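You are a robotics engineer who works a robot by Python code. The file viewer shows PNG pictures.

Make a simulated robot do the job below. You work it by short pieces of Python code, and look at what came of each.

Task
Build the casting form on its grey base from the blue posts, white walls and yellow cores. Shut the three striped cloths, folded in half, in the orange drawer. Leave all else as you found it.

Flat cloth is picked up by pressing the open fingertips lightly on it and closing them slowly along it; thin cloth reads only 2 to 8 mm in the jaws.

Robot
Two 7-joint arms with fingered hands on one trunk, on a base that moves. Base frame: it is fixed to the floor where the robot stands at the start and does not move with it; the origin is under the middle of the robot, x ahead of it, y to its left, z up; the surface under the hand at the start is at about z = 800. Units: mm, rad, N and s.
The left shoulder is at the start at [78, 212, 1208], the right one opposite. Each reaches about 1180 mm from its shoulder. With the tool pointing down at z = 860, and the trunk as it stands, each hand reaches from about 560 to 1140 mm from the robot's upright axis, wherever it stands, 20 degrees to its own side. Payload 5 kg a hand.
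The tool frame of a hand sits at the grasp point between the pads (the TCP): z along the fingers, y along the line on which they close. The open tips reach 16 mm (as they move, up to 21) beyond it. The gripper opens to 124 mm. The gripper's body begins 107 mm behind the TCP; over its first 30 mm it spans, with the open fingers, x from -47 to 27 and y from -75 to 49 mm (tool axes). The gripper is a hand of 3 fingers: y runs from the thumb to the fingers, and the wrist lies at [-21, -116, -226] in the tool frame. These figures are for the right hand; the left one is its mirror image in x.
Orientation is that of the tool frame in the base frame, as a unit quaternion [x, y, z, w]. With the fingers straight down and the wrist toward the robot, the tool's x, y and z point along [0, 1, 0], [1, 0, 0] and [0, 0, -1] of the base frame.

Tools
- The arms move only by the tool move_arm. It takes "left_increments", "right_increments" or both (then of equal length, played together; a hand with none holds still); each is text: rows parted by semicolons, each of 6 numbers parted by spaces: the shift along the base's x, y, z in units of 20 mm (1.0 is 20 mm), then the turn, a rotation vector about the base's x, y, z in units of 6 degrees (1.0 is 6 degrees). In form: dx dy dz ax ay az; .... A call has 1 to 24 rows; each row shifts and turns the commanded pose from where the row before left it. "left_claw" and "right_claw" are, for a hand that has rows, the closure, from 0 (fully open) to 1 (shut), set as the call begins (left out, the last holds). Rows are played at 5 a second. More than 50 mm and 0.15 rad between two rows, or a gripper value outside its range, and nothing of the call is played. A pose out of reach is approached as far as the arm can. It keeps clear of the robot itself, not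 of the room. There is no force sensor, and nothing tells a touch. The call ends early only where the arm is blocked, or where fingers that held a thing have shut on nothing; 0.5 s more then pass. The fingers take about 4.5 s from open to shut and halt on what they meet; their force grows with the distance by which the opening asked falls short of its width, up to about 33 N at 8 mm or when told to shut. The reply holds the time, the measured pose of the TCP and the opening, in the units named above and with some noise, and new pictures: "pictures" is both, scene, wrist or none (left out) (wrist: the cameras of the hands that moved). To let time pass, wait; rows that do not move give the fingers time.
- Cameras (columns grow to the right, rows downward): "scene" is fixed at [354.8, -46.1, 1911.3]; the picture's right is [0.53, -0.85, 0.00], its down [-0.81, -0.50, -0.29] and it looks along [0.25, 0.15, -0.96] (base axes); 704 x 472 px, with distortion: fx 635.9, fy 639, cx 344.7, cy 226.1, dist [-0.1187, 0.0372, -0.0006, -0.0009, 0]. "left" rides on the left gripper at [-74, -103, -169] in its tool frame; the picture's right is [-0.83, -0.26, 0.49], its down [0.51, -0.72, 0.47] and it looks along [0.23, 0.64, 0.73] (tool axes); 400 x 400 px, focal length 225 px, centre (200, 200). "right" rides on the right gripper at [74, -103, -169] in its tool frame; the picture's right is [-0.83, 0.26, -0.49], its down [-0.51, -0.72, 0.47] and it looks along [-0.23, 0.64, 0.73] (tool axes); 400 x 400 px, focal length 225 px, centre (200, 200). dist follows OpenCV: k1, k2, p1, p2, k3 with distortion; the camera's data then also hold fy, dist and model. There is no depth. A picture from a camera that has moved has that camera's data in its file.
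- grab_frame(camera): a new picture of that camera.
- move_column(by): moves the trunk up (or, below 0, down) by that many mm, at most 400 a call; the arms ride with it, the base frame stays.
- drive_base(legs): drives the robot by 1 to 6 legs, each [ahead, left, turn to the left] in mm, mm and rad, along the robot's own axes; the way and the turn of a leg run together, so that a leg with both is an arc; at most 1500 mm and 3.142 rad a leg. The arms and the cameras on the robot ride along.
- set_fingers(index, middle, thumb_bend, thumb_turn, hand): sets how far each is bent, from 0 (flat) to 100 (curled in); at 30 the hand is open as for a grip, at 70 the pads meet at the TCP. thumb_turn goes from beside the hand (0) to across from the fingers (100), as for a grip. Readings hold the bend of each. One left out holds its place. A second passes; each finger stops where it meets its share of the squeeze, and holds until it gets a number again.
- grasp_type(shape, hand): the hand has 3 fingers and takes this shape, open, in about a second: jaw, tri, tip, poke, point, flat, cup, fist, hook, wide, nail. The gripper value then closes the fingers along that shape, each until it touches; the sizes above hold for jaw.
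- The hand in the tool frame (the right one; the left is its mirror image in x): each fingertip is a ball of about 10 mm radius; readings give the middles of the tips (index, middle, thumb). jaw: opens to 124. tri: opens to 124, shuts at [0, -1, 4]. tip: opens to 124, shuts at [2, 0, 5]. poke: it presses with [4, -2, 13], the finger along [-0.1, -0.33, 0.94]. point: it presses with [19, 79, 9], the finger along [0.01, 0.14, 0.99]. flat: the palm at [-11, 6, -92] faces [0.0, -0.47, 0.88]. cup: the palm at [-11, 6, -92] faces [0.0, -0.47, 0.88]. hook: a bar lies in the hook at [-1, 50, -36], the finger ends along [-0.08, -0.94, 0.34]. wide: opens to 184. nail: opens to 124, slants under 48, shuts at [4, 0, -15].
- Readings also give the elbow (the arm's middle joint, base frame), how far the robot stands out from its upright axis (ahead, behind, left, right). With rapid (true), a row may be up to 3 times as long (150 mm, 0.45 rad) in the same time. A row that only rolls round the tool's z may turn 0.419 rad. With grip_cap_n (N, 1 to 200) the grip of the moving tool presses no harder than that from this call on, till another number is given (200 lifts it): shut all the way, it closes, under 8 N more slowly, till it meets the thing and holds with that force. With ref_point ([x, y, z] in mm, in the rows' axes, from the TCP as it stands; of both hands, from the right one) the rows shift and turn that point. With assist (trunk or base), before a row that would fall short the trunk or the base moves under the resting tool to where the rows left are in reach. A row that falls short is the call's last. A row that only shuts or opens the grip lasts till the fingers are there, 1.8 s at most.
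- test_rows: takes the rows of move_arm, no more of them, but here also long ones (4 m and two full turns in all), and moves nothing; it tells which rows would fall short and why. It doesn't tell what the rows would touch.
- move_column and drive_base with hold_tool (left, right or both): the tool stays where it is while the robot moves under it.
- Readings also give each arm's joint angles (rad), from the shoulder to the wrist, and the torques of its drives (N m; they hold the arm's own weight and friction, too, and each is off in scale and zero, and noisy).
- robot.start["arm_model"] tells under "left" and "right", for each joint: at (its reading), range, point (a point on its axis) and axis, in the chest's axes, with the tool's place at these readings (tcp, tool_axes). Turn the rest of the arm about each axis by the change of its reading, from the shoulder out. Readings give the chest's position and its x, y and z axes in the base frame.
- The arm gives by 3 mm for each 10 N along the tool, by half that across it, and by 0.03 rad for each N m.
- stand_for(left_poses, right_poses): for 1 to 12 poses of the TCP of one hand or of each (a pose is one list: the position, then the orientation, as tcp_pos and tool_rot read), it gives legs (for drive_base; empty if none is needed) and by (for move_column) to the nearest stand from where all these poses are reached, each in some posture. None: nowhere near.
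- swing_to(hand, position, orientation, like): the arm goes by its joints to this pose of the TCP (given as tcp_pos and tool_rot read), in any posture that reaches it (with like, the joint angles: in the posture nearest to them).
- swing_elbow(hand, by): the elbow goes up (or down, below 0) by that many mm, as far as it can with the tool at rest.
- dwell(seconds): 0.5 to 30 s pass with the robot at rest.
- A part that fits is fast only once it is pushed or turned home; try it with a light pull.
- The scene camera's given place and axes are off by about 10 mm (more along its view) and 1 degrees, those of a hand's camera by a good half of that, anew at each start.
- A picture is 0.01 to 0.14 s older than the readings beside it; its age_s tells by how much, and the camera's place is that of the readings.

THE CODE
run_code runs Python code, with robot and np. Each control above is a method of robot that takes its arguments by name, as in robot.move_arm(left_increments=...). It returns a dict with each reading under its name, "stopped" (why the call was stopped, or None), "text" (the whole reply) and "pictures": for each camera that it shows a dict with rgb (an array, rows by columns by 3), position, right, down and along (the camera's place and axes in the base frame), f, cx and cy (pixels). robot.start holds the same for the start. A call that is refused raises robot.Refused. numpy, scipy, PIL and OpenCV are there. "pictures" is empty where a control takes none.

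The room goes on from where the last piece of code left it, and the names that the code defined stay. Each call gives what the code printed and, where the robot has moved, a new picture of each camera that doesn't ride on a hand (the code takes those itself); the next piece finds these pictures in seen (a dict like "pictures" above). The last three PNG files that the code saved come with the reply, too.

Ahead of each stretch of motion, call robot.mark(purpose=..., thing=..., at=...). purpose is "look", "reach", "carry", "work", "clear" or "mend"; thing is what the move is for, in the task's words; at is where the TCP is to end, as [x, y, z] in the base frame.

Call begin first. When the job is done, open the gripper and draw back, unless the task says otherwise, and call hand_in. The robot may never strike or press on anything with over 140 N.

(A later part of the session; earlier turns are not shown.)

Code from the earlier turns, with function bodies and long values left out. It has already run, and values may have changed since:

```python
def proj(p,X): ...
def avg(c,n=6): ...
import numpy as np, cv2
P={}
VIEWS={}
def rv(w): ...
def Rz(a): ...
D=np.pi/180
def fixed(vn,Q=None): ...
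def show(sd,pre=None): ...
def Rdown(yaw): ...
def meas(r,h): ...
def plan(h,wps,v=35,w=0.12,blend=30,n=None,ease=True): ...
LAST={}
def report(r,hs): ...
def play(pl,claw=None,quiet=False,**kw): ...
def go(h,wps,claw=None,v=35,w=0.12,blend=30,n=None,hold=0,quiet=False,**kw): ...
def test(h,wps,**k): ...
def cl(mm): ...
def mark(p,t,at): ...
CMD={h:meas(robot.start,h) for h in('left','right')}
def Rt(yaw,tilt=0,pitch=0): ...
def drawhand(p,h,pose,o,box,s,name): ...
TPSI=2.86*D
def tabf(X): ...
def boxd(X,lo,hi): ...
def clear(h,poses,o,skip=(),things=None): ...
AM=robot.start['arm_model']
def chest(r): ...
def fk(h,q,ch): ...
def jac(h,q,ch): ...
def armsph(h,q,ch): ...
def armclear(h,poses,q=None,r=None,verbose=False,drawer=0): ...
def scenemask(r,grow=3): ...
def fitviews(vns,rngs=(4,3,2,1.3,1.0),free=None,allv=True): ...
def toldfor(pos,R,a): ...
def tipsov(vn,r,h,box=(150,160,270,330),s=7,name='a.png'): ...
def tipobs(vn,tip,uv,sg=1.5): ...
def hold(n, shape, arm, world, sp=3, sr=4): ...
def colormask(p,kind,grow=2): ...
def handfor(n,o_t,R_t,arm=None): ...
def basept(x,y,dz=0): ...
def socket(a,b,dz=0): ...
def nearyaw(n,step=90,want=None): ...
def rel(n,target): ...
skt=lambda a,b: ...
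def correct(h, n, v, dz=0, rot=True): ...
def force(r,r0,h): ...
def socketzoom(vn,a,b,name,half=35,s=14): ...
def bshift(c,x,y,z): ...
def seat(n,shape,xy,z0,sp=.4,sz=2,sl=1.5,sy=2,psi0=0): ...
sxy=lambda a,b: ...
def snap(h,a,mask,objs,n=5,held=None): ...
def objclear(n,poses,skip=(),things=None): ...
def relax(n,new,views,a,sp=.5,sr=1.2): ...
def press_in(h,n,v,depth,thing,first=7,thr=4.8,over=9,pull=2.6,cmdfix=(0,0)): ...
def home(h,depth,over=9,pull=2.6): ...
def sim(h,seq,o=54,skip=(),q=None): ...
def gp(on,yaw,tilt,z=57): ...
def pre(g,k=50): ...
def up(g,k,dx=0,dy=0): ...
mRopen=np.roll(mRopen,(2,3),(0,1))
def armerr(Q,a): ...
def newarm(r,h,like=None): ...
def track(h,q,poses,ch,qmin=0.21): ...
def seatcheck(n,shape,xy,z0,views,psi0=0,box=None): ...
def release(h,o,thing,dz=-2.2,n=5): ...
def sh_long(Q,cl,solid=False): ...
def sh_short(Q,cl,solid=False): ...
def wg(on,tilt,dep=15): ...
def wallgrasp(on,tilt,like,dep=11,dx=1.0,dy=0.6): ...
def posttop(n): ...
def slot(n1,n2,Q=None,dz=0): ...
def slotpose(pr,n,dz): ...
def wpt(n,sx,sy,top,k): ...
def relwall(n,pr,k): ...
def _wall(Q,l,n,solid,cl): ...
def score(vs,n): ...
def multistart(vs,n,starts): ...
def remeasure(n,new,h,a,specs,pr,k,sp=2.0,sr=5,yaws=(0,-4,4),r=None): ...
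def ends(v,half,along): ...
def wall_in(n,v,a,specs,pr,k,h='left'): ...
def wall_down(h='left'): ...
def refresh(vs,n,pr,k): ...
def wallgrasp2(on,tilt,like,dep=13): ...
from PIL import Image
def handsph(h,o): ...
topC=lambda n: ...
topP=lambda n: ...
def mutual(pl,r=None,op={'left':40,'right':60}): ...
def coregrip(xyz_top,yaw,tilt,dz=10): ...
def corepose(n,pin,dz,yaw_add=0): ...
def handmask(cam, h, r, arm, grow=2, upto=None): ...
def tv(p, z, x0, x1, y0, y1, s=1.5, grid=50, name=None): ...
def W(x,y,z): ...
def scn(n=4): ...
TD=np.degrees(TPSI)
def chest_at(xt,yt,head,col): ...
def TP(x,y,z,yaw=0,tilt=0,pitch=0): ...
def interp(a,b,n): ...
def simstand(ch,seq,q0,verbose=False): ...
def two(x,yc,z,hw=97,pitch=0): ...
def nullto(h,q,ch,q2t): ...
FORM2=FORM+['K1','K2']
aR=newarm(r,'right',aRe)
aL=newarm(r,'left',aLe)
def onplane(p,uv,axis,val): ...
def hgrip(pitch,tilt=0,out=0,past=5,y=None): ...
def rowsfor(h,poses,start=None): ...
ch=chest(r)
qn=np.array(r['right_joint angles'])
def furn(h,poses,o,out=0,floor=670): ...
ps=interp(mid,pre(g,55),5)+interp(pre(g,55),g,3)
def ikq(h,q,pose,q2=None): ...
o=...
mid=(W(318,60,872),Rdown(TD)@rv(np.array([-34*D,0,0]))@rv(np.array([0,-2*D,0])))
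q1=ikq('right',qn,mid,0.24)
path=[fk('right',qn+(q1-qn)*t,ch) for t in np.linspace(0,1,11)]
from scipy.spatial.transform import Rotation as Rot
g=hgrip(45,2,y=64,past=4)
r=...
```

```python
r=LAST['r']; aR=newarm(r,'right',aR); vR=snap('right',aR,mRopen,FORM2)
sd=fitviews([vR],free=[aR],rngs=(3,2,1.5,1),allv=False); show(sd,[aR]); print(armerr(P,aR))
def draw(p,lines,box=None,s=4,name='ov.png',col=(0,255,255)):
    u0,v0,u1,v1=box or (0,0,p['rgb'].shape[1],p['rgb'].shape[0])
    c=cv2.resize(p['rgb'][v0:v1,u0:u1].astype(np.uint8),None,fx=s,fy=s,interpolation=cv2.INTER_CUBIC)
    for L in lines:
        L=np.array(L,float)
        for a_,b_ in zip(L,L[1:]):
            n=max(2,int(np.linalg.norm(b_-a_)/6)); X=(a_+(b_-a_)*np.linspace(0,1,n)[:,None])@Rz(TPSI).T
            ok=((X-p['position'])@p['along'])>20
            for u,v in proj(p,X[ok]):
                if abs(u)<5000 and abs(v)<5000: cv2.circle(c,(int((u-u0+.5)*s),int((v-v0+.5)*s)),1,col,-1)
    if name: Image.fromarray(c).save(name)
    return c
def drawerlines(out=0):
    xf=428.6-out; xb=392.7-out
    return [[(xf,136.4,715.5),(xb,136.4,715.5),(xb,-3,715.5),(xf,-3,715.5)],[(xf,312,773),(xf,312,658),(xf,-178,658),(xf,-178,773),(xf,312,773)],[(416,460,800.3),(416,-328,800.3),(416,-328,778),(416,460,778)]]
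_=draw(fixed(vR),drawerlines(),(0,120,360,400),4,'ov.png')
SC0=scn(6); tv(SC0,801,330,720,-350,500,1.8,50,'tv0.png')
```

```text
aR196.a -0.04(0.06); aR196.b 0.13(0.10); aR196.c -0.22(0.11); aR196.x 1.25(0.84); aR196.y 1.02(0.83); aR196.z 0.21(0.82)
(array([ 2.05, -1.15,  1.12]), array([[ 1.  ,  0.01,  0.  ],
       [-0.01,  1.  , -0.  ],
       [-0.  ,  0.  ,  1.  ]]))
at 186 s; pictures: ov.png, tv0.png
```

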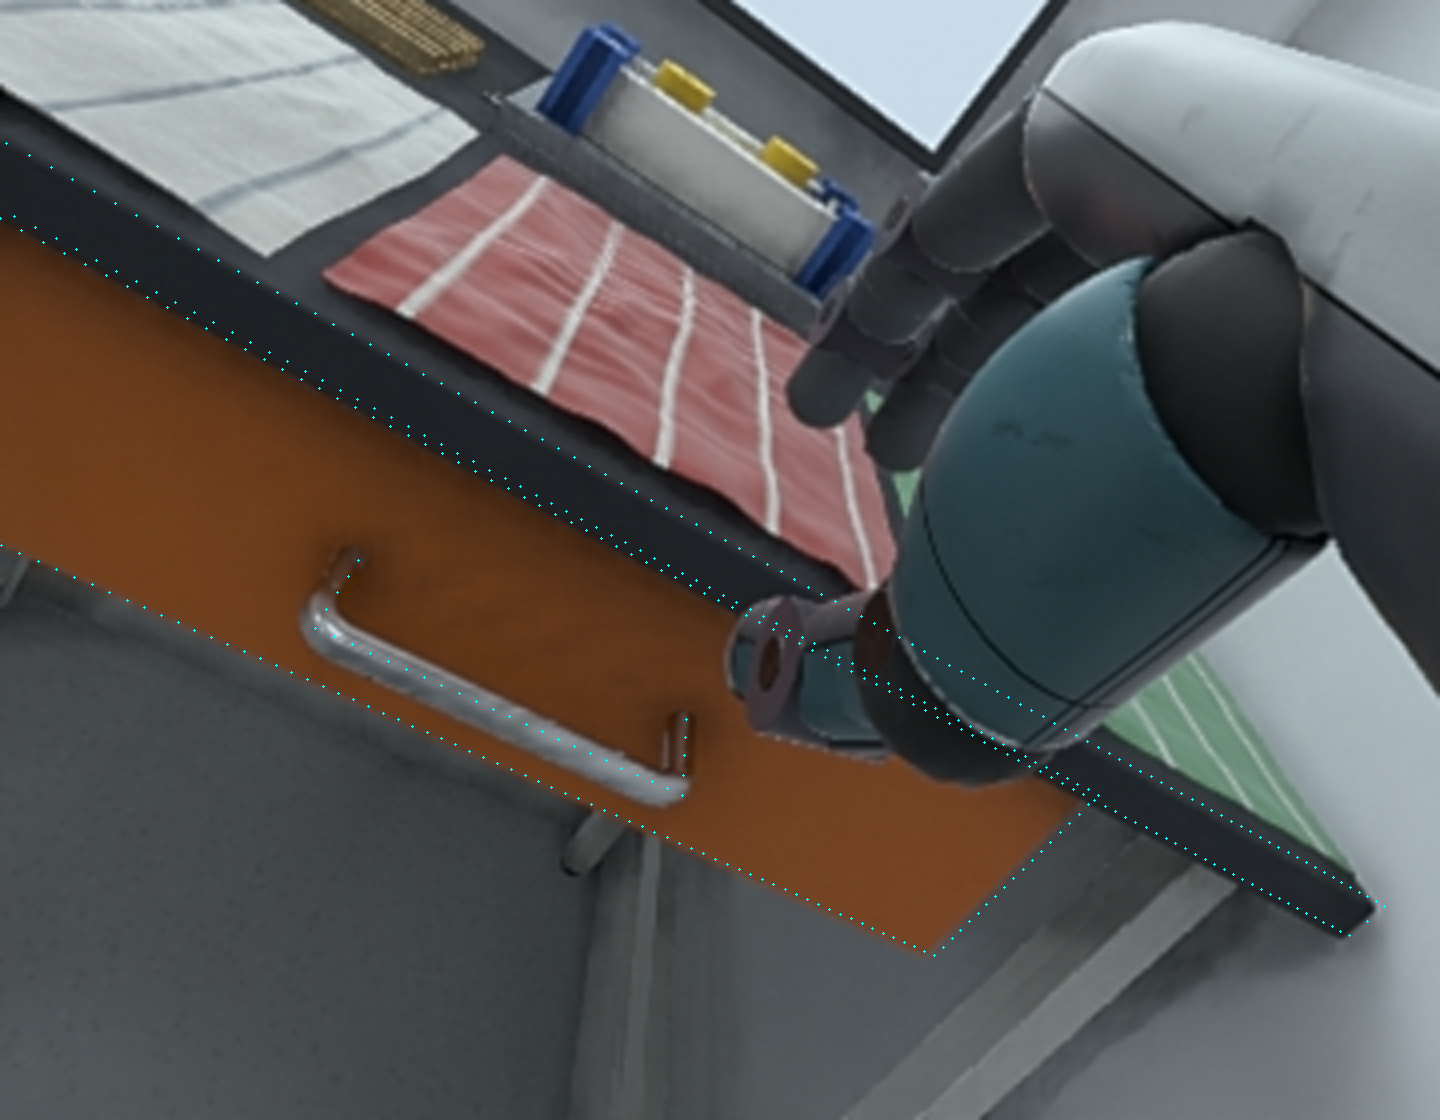

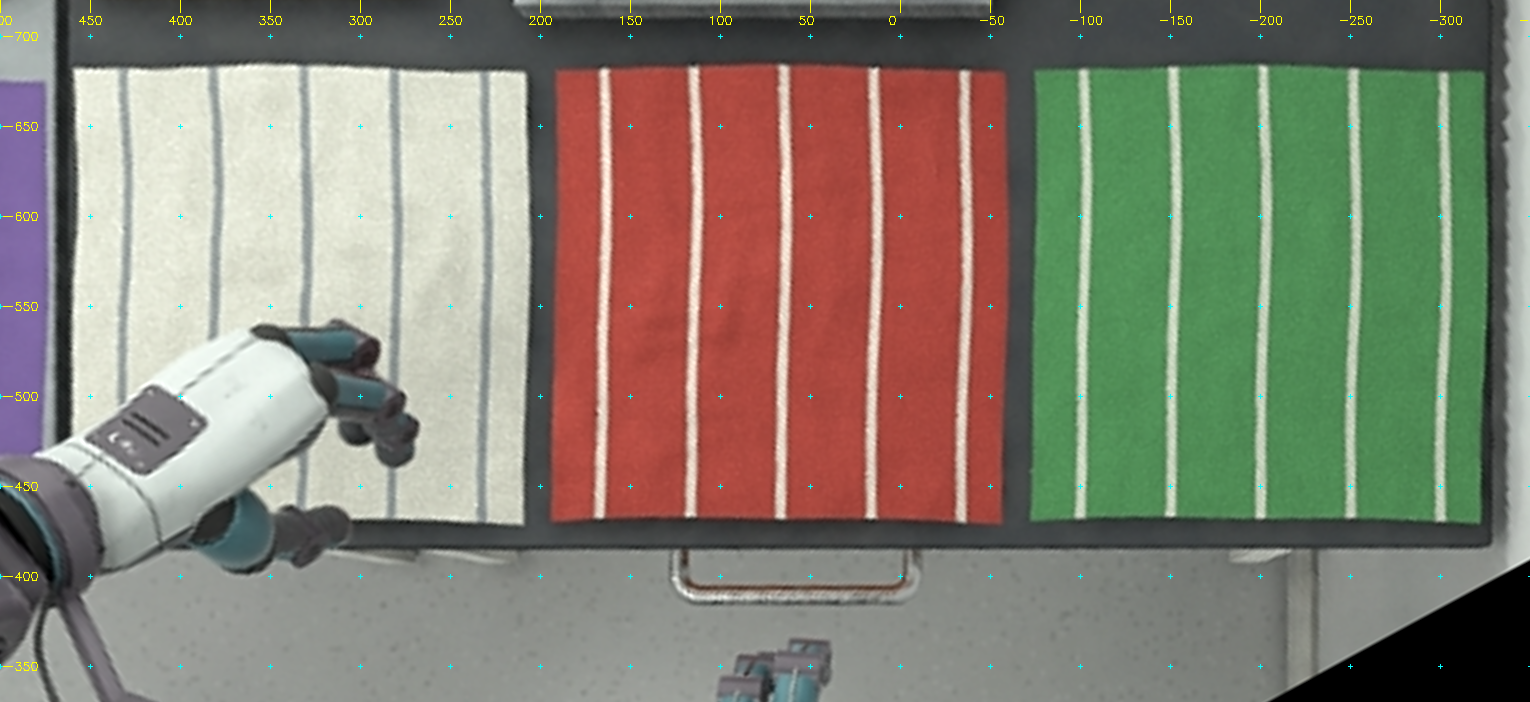

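```python
g=hgrip(47,3,y=64,past=5); gt=toldfor(g[0],g[1],aR)
pl=plan('right',[pre(gt,62),pre(gt,20),gt],v=26,blend=25)
print(len(pl),furn('right',[(p_[0]+armerr(P,aR)[0],p_[1]) for p_ in pl],26)); o=track('right',LAST['r']['right_joint angles'],pl,ch); print(o[-1][0])
mark('reach','orange drawer',gt[0])
r=play({'right':pl},{'right':cl(26)},grip_cap_n=30)
Image.fromarray(np.hstack([avg('left',3)['rgb'],avg('right',3)['rgb']]).astype(np.uint8)).resize((1600,800)).save('lr.png')
```

```text
9 {'top': 6, 'front': 3}
[ 0.17  0.21 -0.46  1.59 -1.48 -0.4   1.65]
t=188.9 right pos [388.8  84.9 711.6] err [-1.83  0.32  0.63] rot [ 0.3  -0.31  0.02] w 25.7 elbow [-250.9, -110.0, 876.9]
   q [0.171, 0.215, -0.468, 1.588, -1.497, -0.408, 1.676] tq [16.56, -0.07, 4.41, 21.52, -1.07, -0.51, -0.11] tips [[7.8, 23.0, 5.9], [-14.5, 21.0, 4.8], [-0.3, -24.3, 2.2]]
at 189 s; pictures: scene, lr.png
```

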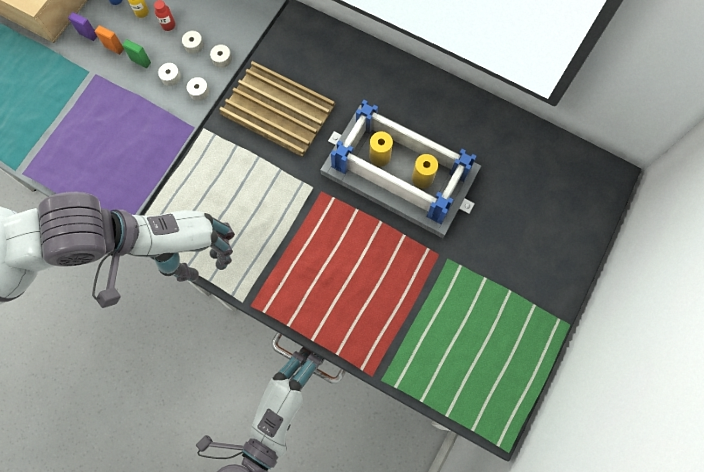

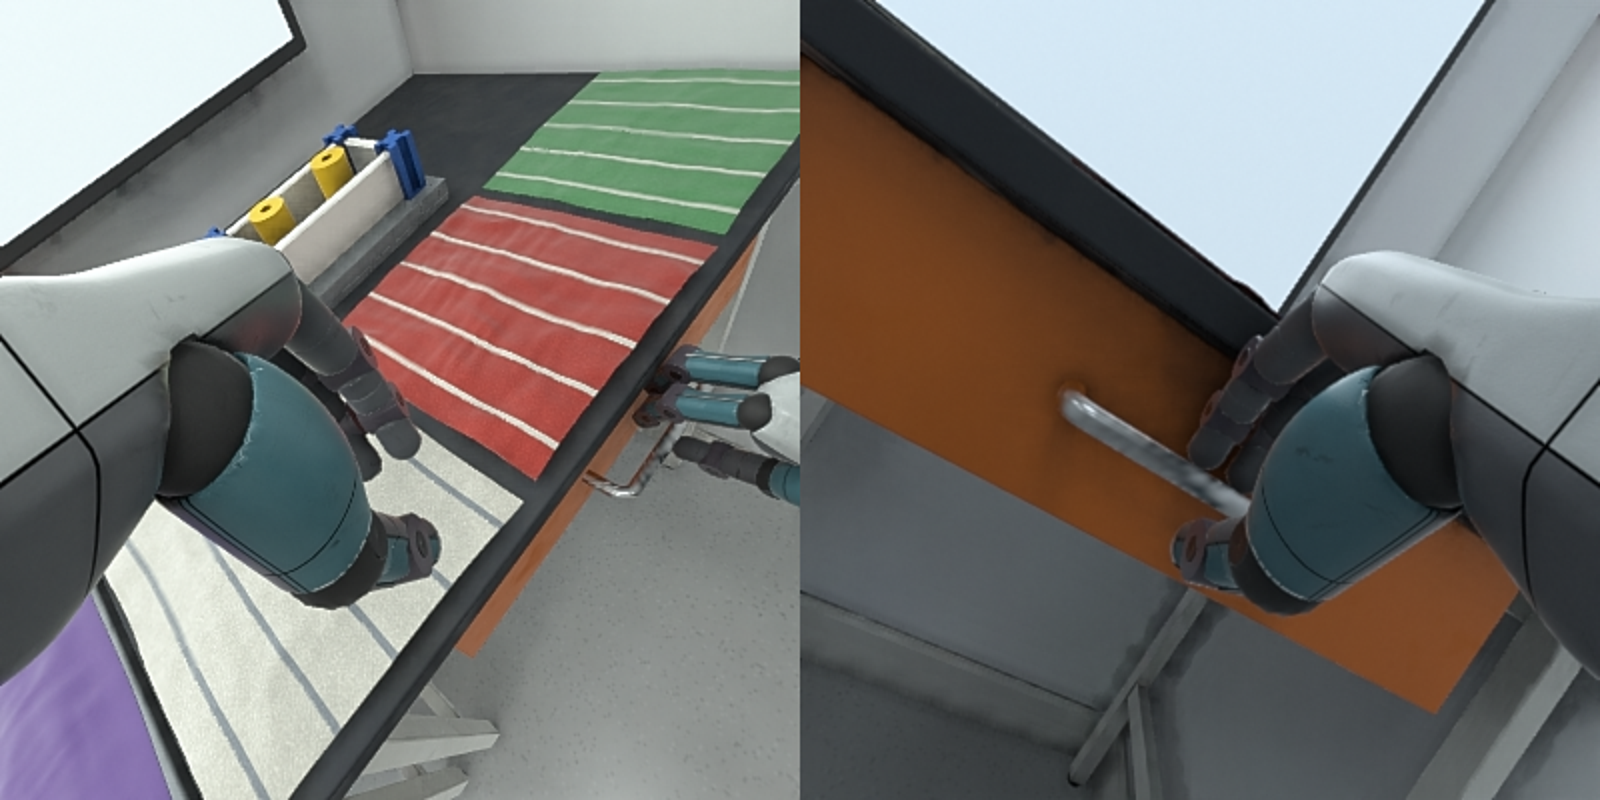

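```python
EX=W(1,0,0); EY=W(0,1,0); EZ=np.array([0,0,1.])
def tsh(c,x=0,y=0,z=0): return (c[0]+W(x,y,z),c[1])
gt=tsh(CMD['right'],-1,0,0)
r=play({'right':[gt]*4},{'right':1.0}); r0=r; x0=tabf(r['right_tcp_pos'])[0]
mark('work','orange drawer',tsh(gt,-200)[0])
r=play({'right':[tsh(gt,-k) for k in(3,8,16,28,45,65,87,110,133,155,175,190,198,200)]})
print('out',x0-tabf(r['right_tcp_pos'])[0],force(r,r0,'right'))
Image.fromarray(np.hstack([avg('left',3)['rgb'],avg('right',3)['rgb']]).astype(np.uint8)).resize((1600,800)).save('lr.png')
```

```text
t=190.2 right pos [390.3  84.9 709.8] err [ 0.67  0.37 -1.17] rot [0.19 0.16 0.05] w 4.0 elbow [-249.9, -110.1, 877.0]
   q [0.173, 0.213, -0.466, 1.587, -1.478, -0.405, 1.655] tq [11.69, -0.71, 2.53, 22.79, -1.26, -0.29, -0.16] tips [[9.3, 9.7, 5.7], [-16.1, 11.9, 4.3], [0.0, -12.4, 3.3]]
t=193.3 right pos [195.1  75.5 708.1] err [ 5.22  0.95 -2.87] rot [0.27 0.24 0.08] w 3.3 elbow [-406.9, -168.0, 921.0]
   q [-0.173, 0.358, -0.524, 1.859, -1.693, -0.552, 1.838] tq [-8.38, 3.2, 0.02, 23.04, -1.61, -1.83, -0.04] tips [[5.3, 10.2, 4.3], [-16.1, 10.5, 5.0], [-1.6, -9.9, 2.1]]
out 195.4258850696597 [-39.49 -10.72  13.13]
at 193 s; pictures: scene, lr.png
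```

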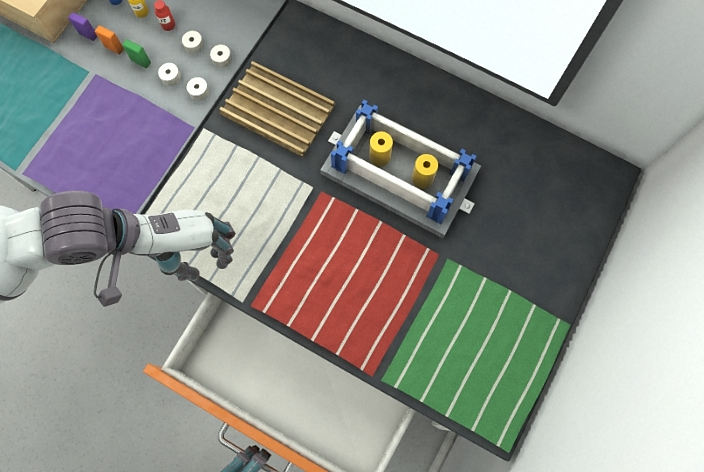

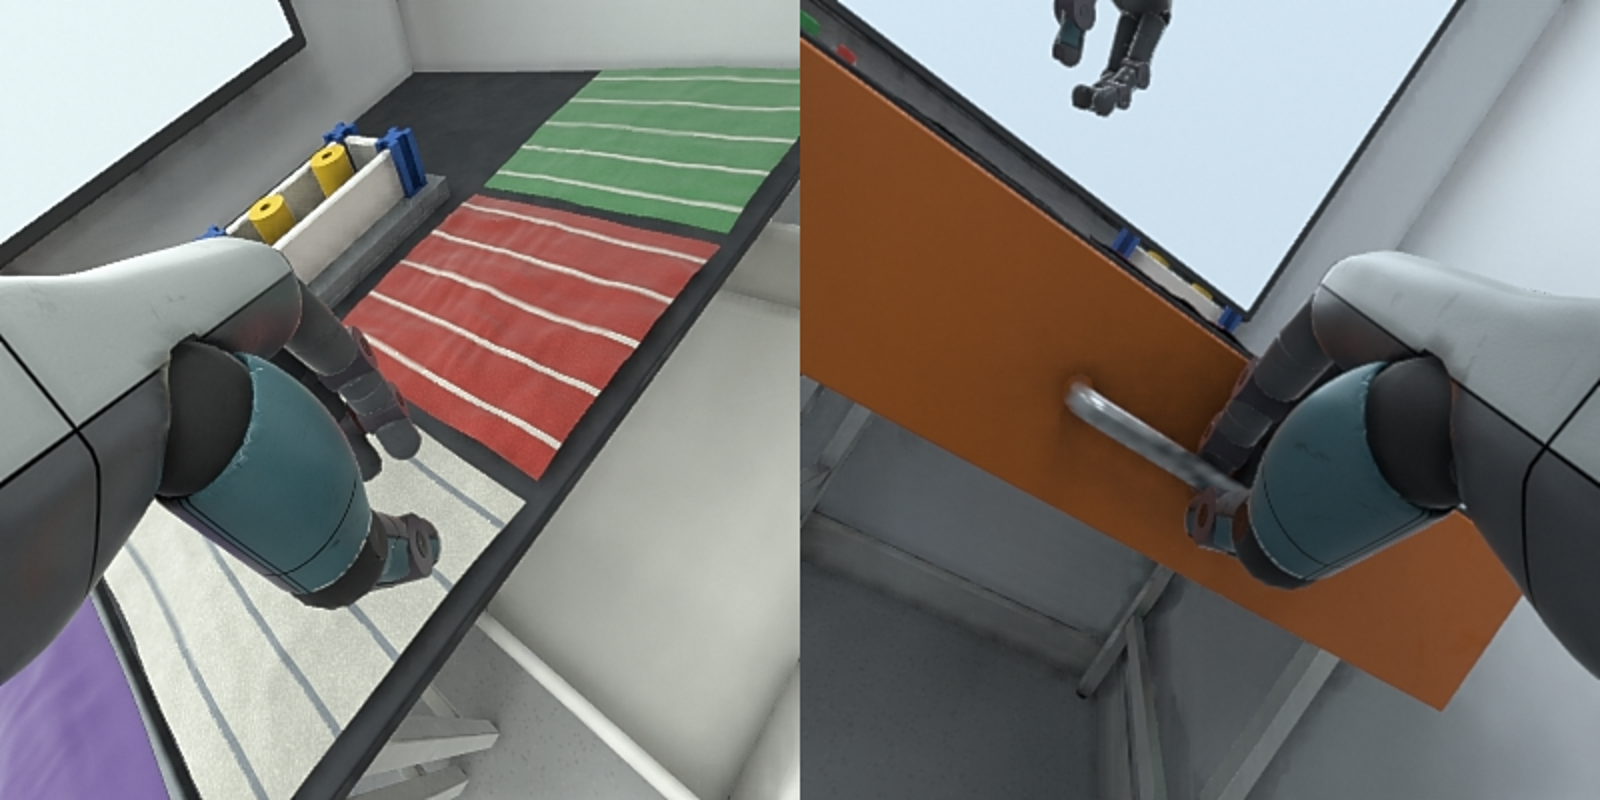

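```python
r=LAST['r']; SC=scn(5)
tv(SC,773,150,450,-230,350,2.4,50,'tv0.png')
aL=newarm(r,'left',aL); vL=snap('left',aL,VIEWS['L3']['mask'],FORM2); sd=fitviews([vL],free=[aL],rngs=(2,1.5,1),allv=False)
tv(fixed(vL),773,150,450,-230,350,2.4,50,'tv1.png')
aR=newarm(r,'right',aR); vR=snap('right',aR,mRopen,[])
_=draw(fixed(vR),drawerlines(194),(0,0,400,400),3,'ov.png')
```

```text
at 193 s; pictures: tv0.png, tv1.png, ov.png
```

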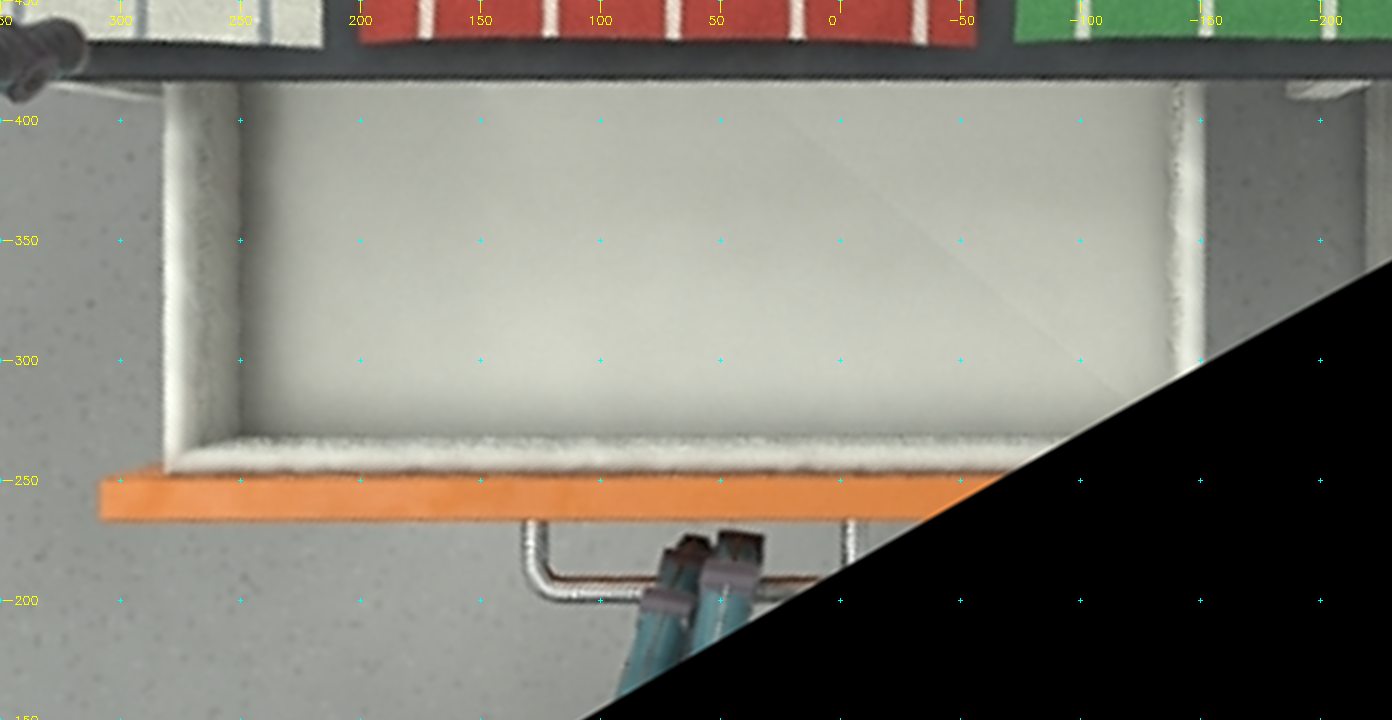

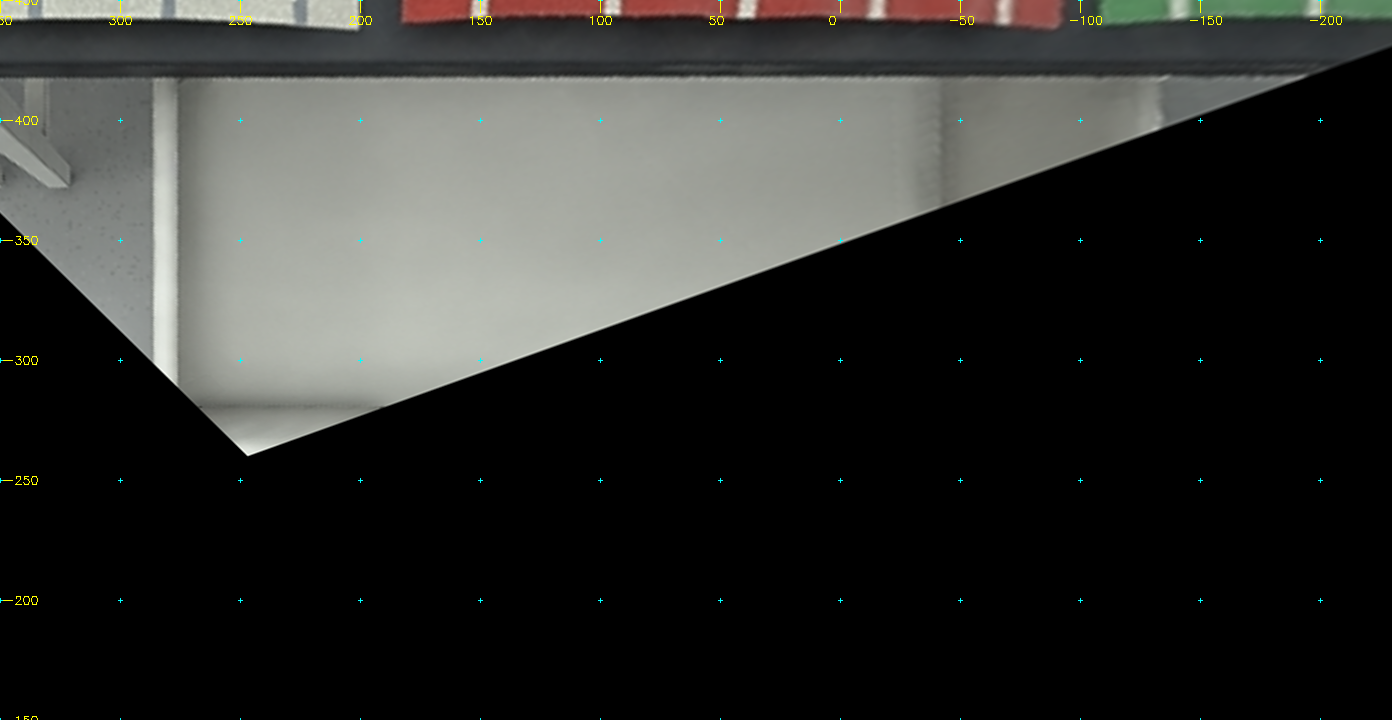

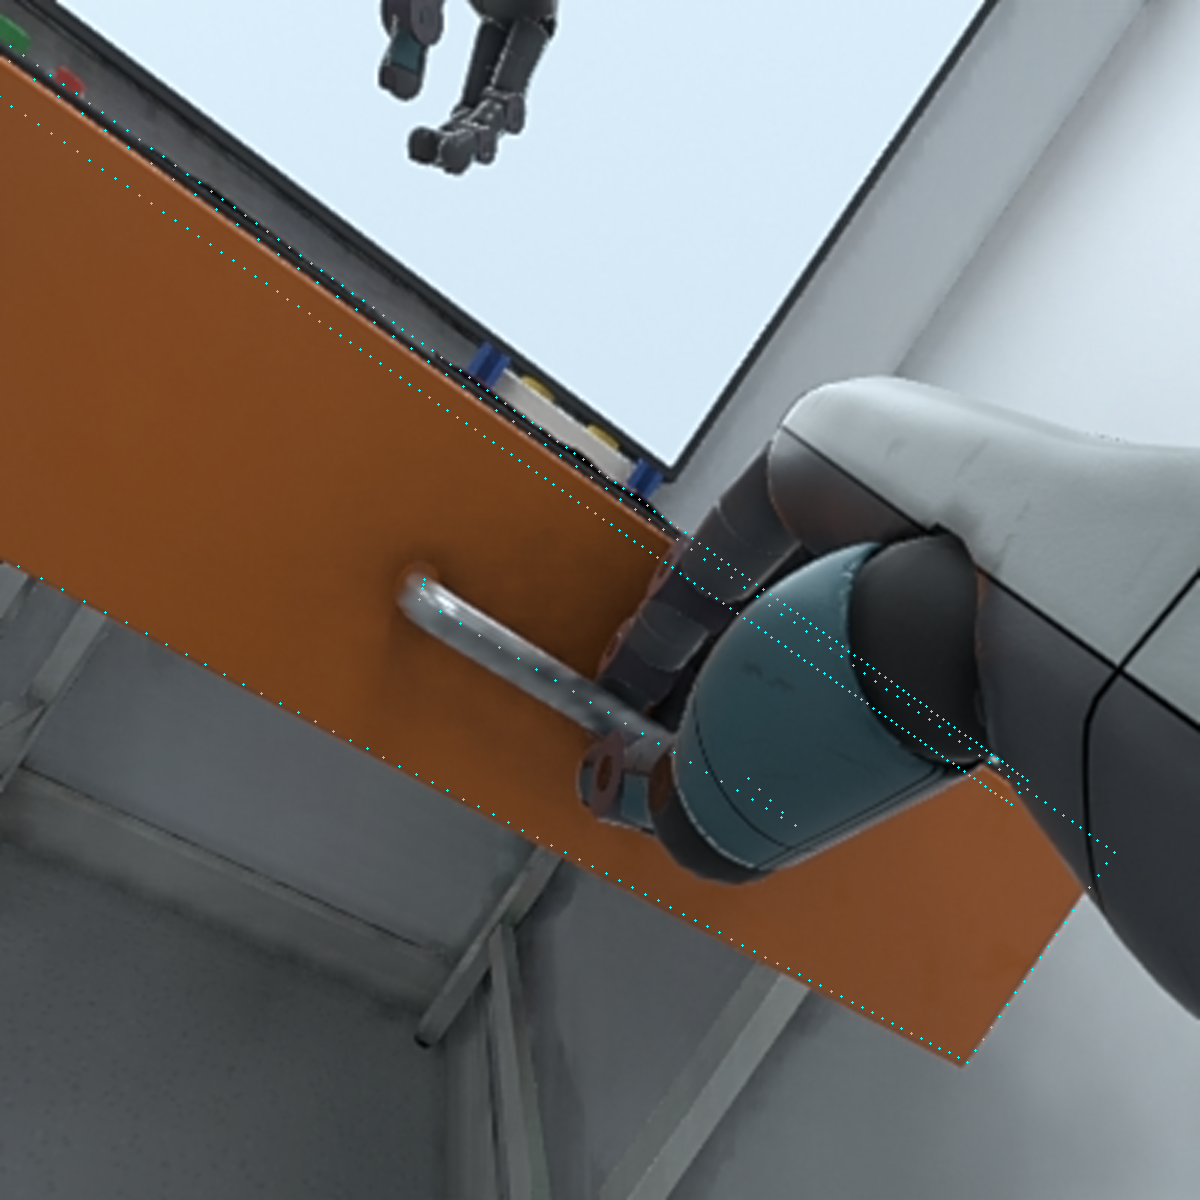

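```python
c=tsh(CMD['right'],0,0,-1.0); mark('work','orange drawer',tsh(c,-100)[0])
r=play({'right':[tsh(c,-3),tsh(c,-7)]}); out=x0-tabf(r['right_tcp_pos'])[0]; lag=tabf(r['right_tcp_pos'])[0]-tabf(CMD['right'][0])[0]; print('out',out,'lag',lag)
if lag<8:
    c=CMD['right']
    r=play({'right':[tsh(c,-k) for k in(6,16,28,39,46)]}); out=x0-tabf(r['right_tcp_pos'])[0]; lag=tabf(r['right_tcp_pos'])[0]-tabf(CMD['right'][0])[0]; print('out',out,'lag',lag)
SC=scn(3); tv(SC,773,80,450,-230,350,2,50,'tv0.png')
```

```text
t=194.0 right pos [188.2  75.1 707.9] err [ 5.31  0.9  -2.07] rot [ 0.33  0.23 -0.07] w 3.3 elbow [-410.9, -170.9, 922.9]
   q [-0.183, 0.363, -0.529, 1.864, -1.705, -0.562, 1.85] tq [-9.29, 3.08, 0.44, 21.59, -1.57, -1.63, -0.1] tips [[5.3, 10.2, 4.3], [-16.1, 10.5, 5.0], [-1.6, -9.9, 2.1]]
out 202.337248942634 lag 5.350449116147473
t=195.4 right pos [142.   72.7 708.2] err [ 5.05  0.79 -1.77] rot [ 0.33  0.23 -0.07] w 3.0 elbow [-439.0, -188.1, 942.0]
   q [-0.255, 0.405, -0.555, 1.902, -1.765, -0.623, 1.904] tq [-11.93, 3.23, -1.95, 21.48, -1.65, -1.23, -0.26] tips [[5.3, 10.2, 4.3], [-15.2, 11.5, 5.5], [-1.6, -9.9, 2.1]]
out 248.59945346528653 lag 5.08824459349492
at 195 s; pictures: scene, tv0.png
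```

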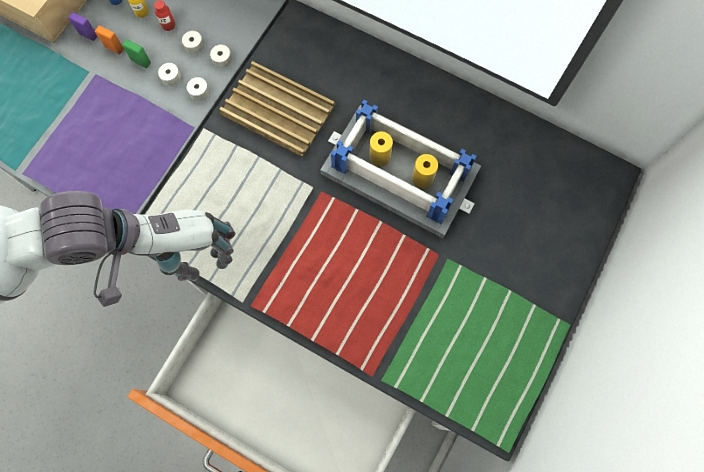

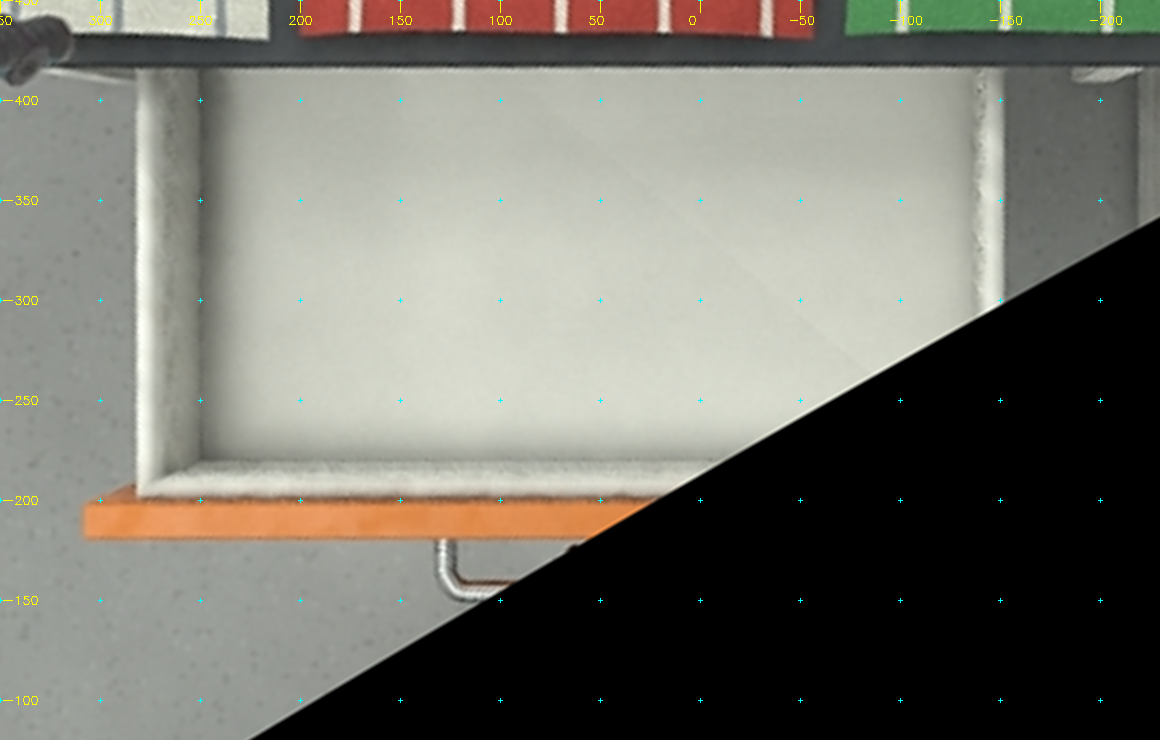

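```python
for k in range(3):
    c=CMD['right']; r=play({'right':[tsh(c,-6),tsh(c,-12)]},quiet=True); out=x0-tabf(r['right_tcp_pos'])[0]; lag=tabf(r['right_tcp_pos'])[0]-tabf(CMD['right'][0])[0]; print('out',out,'lag',lag,r['stopped'],r['right_grip_width'],tabf(r['right_elbow']))
    if lag>7 or r['stopped']: break
SC=scn(3); tv(SC,773,80,450,-230,350,2,50,'tv0.png')
```

```text
out 260.6094545223842 lag 5.078243536397196 None 3.0 [-453.97 -170.46  947.2 ]
out 272.5345488430967 lag 5.153149215684763 None 3.0 [-461.27 -174.3   952.  ]
out 284.05515182105916 lag 5.632546237722295 None 3.0 [-467.61 -178.89  957.  ]
at 198 s; pictures: scene, tv0.png
```

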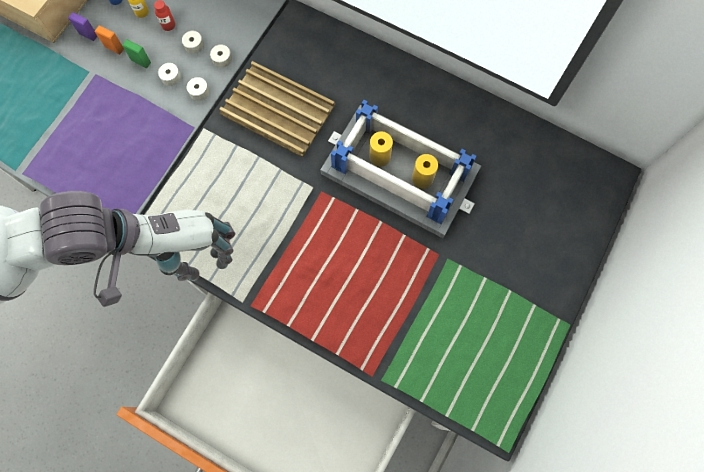

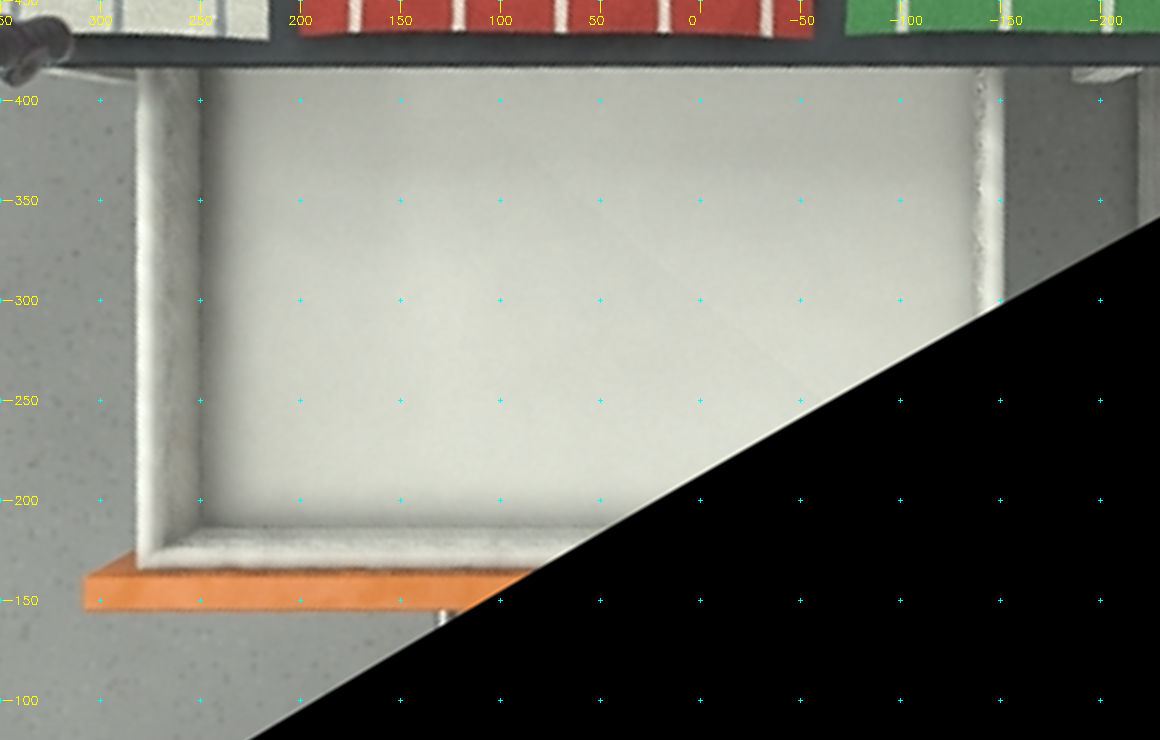

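```python
OUT=283.
def furn(h,poses,o,out=None,floor=675):
    out=OUT if out is None else out
    S=handsph(h,o); res={}
    for pos,R in poses:
        Y=tabf(pos+S[:,:3]@R.T); xf=428.6-out
        d={'top':boxd(Y,(416,-330,775),(1100,1500,801)),'front':np.minimum(boxd(Y,(xf,-178,658),(xf+18,312,780)),boxd(Y,(xf,-153,660),(xf+28,287,757))),'wall':Y[:,1]+328,
           'sideR':boxd(Y,(xf,-153,660),(800,-143,757)),'sideL':boxd(Y,(xf,277,660),(800,287,757)),'floor':boxd(Y,(xf,-153,650),(800,287,floor)),'bar':boxd(Y,(xf-42,-8,709.5),(xf-30,142,721.5))}
        for k,v in d.items(): res[k]=min(res.get(k,999),(v-S[:,3]).min())
    return {k:round(float(v)) for k,v in res.items() if v<60}
def armrep(h,poses,q=None):
    r=LAST['r']; ch=chest(r); o=track(h,r[h+'_joint angles'] if q is None else q,poses,ch); lim=np.array(AM[h]['range']); xf=428.6-OUT
    S=np.vstack([armsph(h,qq,ch) for qq,_ in o]); Y=tabf(S[:,:3]); Q=np.array([qq for qq,_ in o])
    print(h,'wall',round((Y[:,1]+328-S[:,3]).min()),'drawer',round((boxd(Y,(xf,-178,658),(xf+28,312,780))-S[:,3]).min()),'table',round((boxd(Y,(416,-330,775),(1100,1500,801))-S[:,3]).min()),
      'qlim',round(100*np.minimum(Q-lim[:,0],lim[:,1]-Q).min()),'maxstep',np.abs(np.diff(Q,axis=0)).max().round(2) if len(Q)>1 else 0,'ik',round(np.linalg.norm(fk(h,Q[-1],ch)[0]-poses[-1][0])),'q',Q[-1],'elbow',tabf(o[-1][1][3]).round()); return Q[-1]
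def HP(h,x,y,z,pitch=2,yaw=None,told=True):
    yaw=({'left':-6,'right':6}[h]) if yaw is None else yaw
    p_=(W(x,y,z),Rdown(yaw+TD)@rv(np.array([-pitch*D,0,0])))
    return toldfor(p_[0],p_[1],{'left':aL,'right':aR}[h]) if told else p_
def pad(pl):
    n=max(len(v) for v in pl.values()); return {h:list(v)+[v[-1]]*(n-len(v)) for h,v in pl.items()}
c=tsh(CMD['right'],5,0,-1.5); save=CMD['right']; CMD['right']=c
e=pre(c,18)
pR=plan('right',[e,(e[0]+W(0,-5,75),HP('right',0,0,0,42,0)[1]),HP('right',190,15,865,25,3),HP('right',400,-25,880,6),HP('right',548,-30,858),HP('right',556,-30.5,838)],v=38,w=.13,blend=45)
CMD['right']=save
pL=plan('left',[HP('left',530,180,875),HP('left',556,163.5,838)],v=25,blend=40)
pL=[CMD['left']]*(len(pR)-len(pL))+pL
print(len(pR),furn('right',pR,44)); print([furn('right',[p_],30) for p_ in pR[:5]]); q=armrep('right',pR); armrep('left',pL); print(mutual({'left':pL,'right':pR},op={'left':44,'right':44}))
print(armerr(P,aL)[0],armerr(P,aR)[0])
```

```text
17 {'top': 21, 'front': 11, 'floor': 59, 'bar': 12}
[{'front': 15, 'floor': 56, 'bar': 6}, {'front': 18, 'bar': 16}, {'front': 21, 'bar': 43}, {'front': 31}, {'front': 35}]
right wall -75 drawer 180 table 185 qlim 14 maxstep 0.4 ik 0 q [ 0.9   0.47 -0.7   1.44  0.5  -1.07  0.38] elbow [  25. -234. 1021.]
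left wall 462 drawer 218 table 183 qlim 70 maxstep 0.12 ik 0 q [ 0.98  0.35 -0.91  1.46  0.28 -1.22  0.82] elbow [ 131.  518. 1026.]
[367, 358, 345, 327, 311, 293, 279, 261, 243, 219, 178, 137, 98, 64, 39, 30, 27]
[ 1.01  2.27 -2.49] [ 2.05 -1.15  1.12]
at 198 s; pictures: none, as the robot has not moved
```

```python
r=LAST['r']; ch=chest(r); qn=np.array(r['right_joint angles']); print(qn)
o=track('right',qn,pR,ch)
for (q,Pp),p_ in zip(o,pR): print(tabf(p_[0]).round(),q,tabf(Pp[3]).round())
tgt=HP('right',545,-30,865)
qT=ikq('right',[0.68,0.2,-0.15,1.47,0.17,-1.24,0.14],tgt,0.22); print(qT)
for k in(2,3,4,5):
    qa=o[k][0]; path=[fk('right',qa+(qT-qa)*t,ch) for t in np.linspace(0,1,15)]
    print(k,furn('right',[p_[:2] for p_ in path],30),[tabf(p_[0]).round().astype(int).tolist() for p_ in path[::2]],min(tabf(p_[2][3])[1] for p_ in path))
```

```text
[-0.31  0.44 -0.58  1.93 -1.81 -0.67  1.95]
[ 99.  65. 722.] [-0.34  0.45 -0.57  1.97 -1.8  -0.67  1.92] [-478. -182.  965.]
[ 96.  64. 756.] [-0.39  0.45 -0.52  2.08 -1.67 -0.59  1.78] [-496. -182.  978.]
[104.  58. 792.] [-0.41  0.45 -0.46  2.21 -1.37 -0.53  1.5 ] [-503. -185.  983.]
[128.  46. 819.] [-0.32  0.55 -0.49  2.3  -0.97 -0.63  1.2 ] [-463. -229.  981.]
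[156.  32. 840.] [-0.19  0.65 -0.52  2.36 -0.66 -0.78  1.05] [-404. -275.  981.]
[187.  19. 857.] [-0.04  0.72 -0.54  2.38 -0.41 -0.91  0.95] [-346. -306.  983.]
[223.  10. 866.] [ 0.11  0.75 -0.56  2.35 -0.2  -0.99  0.88] [-293. -321.  985.]
[260.   3. 869.] [ 0.23  0.75 -0.57  2.29 -0.05 -1.04  0.82] [-247. -325.  985.]
[297.  -4. 872.] [ 0.35  0.74 -0.59  2.22  0.09 -1.09  0.76] [-204. -325.  988.]
[334. -12. 874.] [ 0.47  0.72 -0.61  2.14  0.22 -1.13  0.7 ] [-162. -322.  992.]
[371. -18. 877.] [ 0.57  0.69 -0.62  2.04  0.32 -1.16  0.64] [-123. -315.  998.]
[409. -23. 876.] [ 0.66  0.66 -0.64  1.94  0.39 -1.17  0.58] [ -88. -304. 1002.]
[446. -25. 872.] [ 0.73  0.62 -0.66  1.82  0.44 -1.17  0.53] [ -56. -289. 1006.]
[483. -27. 866.] [ 0.79  0.57 -0.67  1.71  0.46 -1.15  0.48] [ -27. -272. 1010.]
[521. -28. 860.] [ 0.86  0.52 -0.68  1.58  0.49 -1.13  0.43] [   2. -254. 1017.]
[548. -29. 850.] [ 0.9   0.48 -0.7   1.48  0.5  -1.1   0.39] [  23. -239. 1022.]
[554. -29. 837.] [ 0.9   0.47 -0.7   1.44  0.5  -1.07  0.38] [  25. -234. 1021.]
[ 0.75  0.22 -0.28  1.51  0.3  -1.26  0.07]
2 {'top': -25, 'front': -23, 'sideR': 31, 'floor': 36, 'bar': 27} [[104, 58, 792], [180, 7, 764], [251, -35, 744], [318, -65, 736], [382, -80, 740], [441, -77, 761], [496, -59, 802], [543, -29, 864]] -184.9773223300102
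3 {'top': -25, 'front': -13, 'sideR': 44, 'floor': 59, 'bar': 58} [[128, 46, 819], [196, 4, 787], [262, -32, 766], [326, -57, 757], [386, -70, 761], [443, -70, 779], [496, -55, 813], [543, -29, 864]] -228.95992372212777
4 {'top': -19, 'front': 19, 'sideR': 55} [[156, 32, 840], [220, -5, 811], [282, -36, 793], [341, -59, 785], [397, -70, 788], [450, -69, 801], [499, -55, 826], [543, -29, 864]] -275.02709084413505
5 {'top': 0, 'front': 50} [[187, 19, 857], [248, -13, 835], [306, -41, 821], [360, -60, 814], [411, -69, 815], [459, -68, 823], [503, -54, 839], [543, -29, 864]] -305.7164535913939
at 198 s; pictures: none, as the robot has not moved
```

```python
save=CMD['right']; CMD['right']=c
for (x1,y1,z1,p1,yw) in((200,95,862,30,-5),(230,100,872,32,-8),(230,90,872,36,0),(260,100,880,32,-5)):
    pR=plan('right',[e,(e[0]+W(2,8,72),HP('right',0,0,0,45,0)[1]),HP('right',x1,y1,z1,p1,yw)],v=36,w=.13,blend=45)
    print(len(pR),furn('right',pR[2:],30)); qa=armrep('right',pR)
    for zt in(880,905):
        tgt=HP('right',535,-28,zt); qT=ikq('right',[0.68,0.2,-0.15,1.47,0.17,-1.24,0.14],tgt,0.22)
        path=[fk('right',qa+(qT-qa)*t,ch) for t in np.linspace(0,1,15)]
        print('  ',zt,furn('right',[p_[:2] for p_ in path],30),[tabf(p_[0]).round().astype(int).tolist() for p_ in path[::2]],round(min(tabf(p_[2][3])[1] for p_ in path)))
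CMD['right']=save
```

```text
8 {'front': 16, 'bar': 30}
right wall 64 drawer 208 table 413 qlim 19 maxstep 0.28 ik 0 q [-0.08  0.37 -0.59  2.33 -0.69 -0.97  0.85] elbow [-373. -156.  910.]
   880 {'top': -3, 'front': 53} [[198, 96, 861], [251, 72, 832], [304, 46, 814], [355, 22, 806], [404, 2, 809], [451, -14, 822], [494, -24, 845], [533, -27, 879]] -156
   905 {'top': 8, 'front': 54} [[198, 96, 861], [252, 71, 835], [305, 44, 820], [357, 20, 815], [406, 0, 822], [452, -15, 839], [495, -24, 866], [533, -27, 904]] -156
9 {'front': 16, 'bar': 30}
right wall 63 drawer 195 table 391 qlim 23 maxstep 0.24 ik 0 q [-0.03  0.29 -0.58  2.29 -0.74 -0.98  0.84] elbow [-353. -123.  895.]
   880 {'top': 0} [[228, 101, 871], [276, 79, 842], [325, 55, 823], [371, 32, 814], [416, 11, 815], [458, -6, 826], [497, -19, 847], [533, -27, 879]] -130
   905 {'top': 14} [[228, 101, 871], [277, 78, 845], [326, 53, 829], [373, 30, 823], [418, 9, 828], [460, -8, 843], [498, -20, 868], [533, -27, 904]] -131
9 {'front': 16, 'bar': 29}
right wall 50 drawer 188 table 391 qlim 23 maxstep 0.23 ik 0 q [-0.02  0.46 -0.6   2.29 -0.7  -0.84  0.93] elbow [-347. -196.  918.]
   880 {'top': 5} [[228, 91, 871], [282, 59, 845], [334, 28, 828], [381, 2, 820], [425, -17, 821], [465, -29, 831], [501, -32, 850], [533, -27, 879]] -196
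   905 {'top': 16} [[228, 91, 871], [283, 58, 848], [335, 26, 835], [383, 0, 830], [427, -19, 834], [467, -30, 848], [502, -33, 871], [533, -27, 904]] -196
9 {'front': 17, 'bar': 36}
right wall 64 drawer 185 table 368 qlim 24 maxstep 0.27 ik 0 q [ 0.06  0.34 -0.59  2.26 -0.63 -0.99  0.82] elbow [-312. -147.  894.]
   880 {'top': 11} [[258, 101, 879], [304, 76, 854], [349, 51, 838], [391, 27, 830], [431, 7, 830], [468, -10, 838], [502, -21, 855], [533, -27, 879]] -147
   905 {'top': 23} [[258, 101, 879], [305, 75, 857], [350, 49, 844], [393, 26, 839], [433, 5, 843], [469, -11, 855], [503, -22, 875], [533, -27, 904]] -147
at 198 s; pictures: none, as the robot has not moved
```

```python
mark('clear','orange drawer',e[0])
r=play({'right':[tsh(CMD['right'],3,0,-1),c,c,c]},{'right':cl(28)},quiet=True); print(r['right_grip_width'],tabf(r['right_tcp_pos']))
tgt=HP('right',535,-28,905)
mark('reach','red striped cloth',HP('right',556,-30.5,815)[0])
pR=plan('right',[e,(e[0]+W(2,8,72),HP('right',0,0,0,45,0)[1]),HP('right',262,100,886,32,-5)],v=36,w=.13,blend=45)
pR=[pre(c,7)]+pR
r=play({'right':pR})
ch=chest(r); qa=np.array(r['right_joint angles']); qT=ikq('right',[0.68,0.2,-0.15,1.47,0.17,-1.24,0.14],tgt,0.22)
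path=[fk('right',qa+(qT-qa)*t,ch) for t in np.linspace(0,1,15)]; f_=furn('right',[p_[:2] for p_ in path],30); print(f_)
def swing(h,pose,like):
    r=robot.swing_to(hand=h,position=[float(x) for x in pose[0]],orientation=[float(x) for x in Rot.from_matrix(pose[1]).as_quat()],like=[float(x) for x in like]); LAST['r']=r; CMD[h]=meas(r,h)
    print(r['stopped'],r['time_s'],tabf(r[h+'_tcp_pos']),r[h+'_joint angles'],tabf(r[h+'_elbow'])); return r
if f_.get('top',99)>15 and not r['stopped']: r=swing('right',tgt,qT)
```

```text
28.4 [108.53  65.97 708.9 ]
t=201.7 right pos [254.4 114.9 885.6] err [-0.23  0.81  0.72] rot [ 0.   -0.18 -0.21] w 29.0 elbow [-303.9, -155.9, 892.1]
   q [0.061, 0.325, -0.588, 2.267, -0.627, -0.993, 0.803] tq [6.67, 0.26, 3.56, 20.22, -1.5, 2.15, -0.16] tips [[9.3, 24.0, 5.1], [-15.0, 24.2, 5.3], [-0.4, -23.8, 3.7]]
{'top': 25}
None 204.8 [532.73 -26.81 903.7 ] [0.763, 0.223, -0.267, 1.583, 0.304, -1.347, 0.082] [   7.3  -132.53  961.  ]
at 205 s; pictures: scene
```

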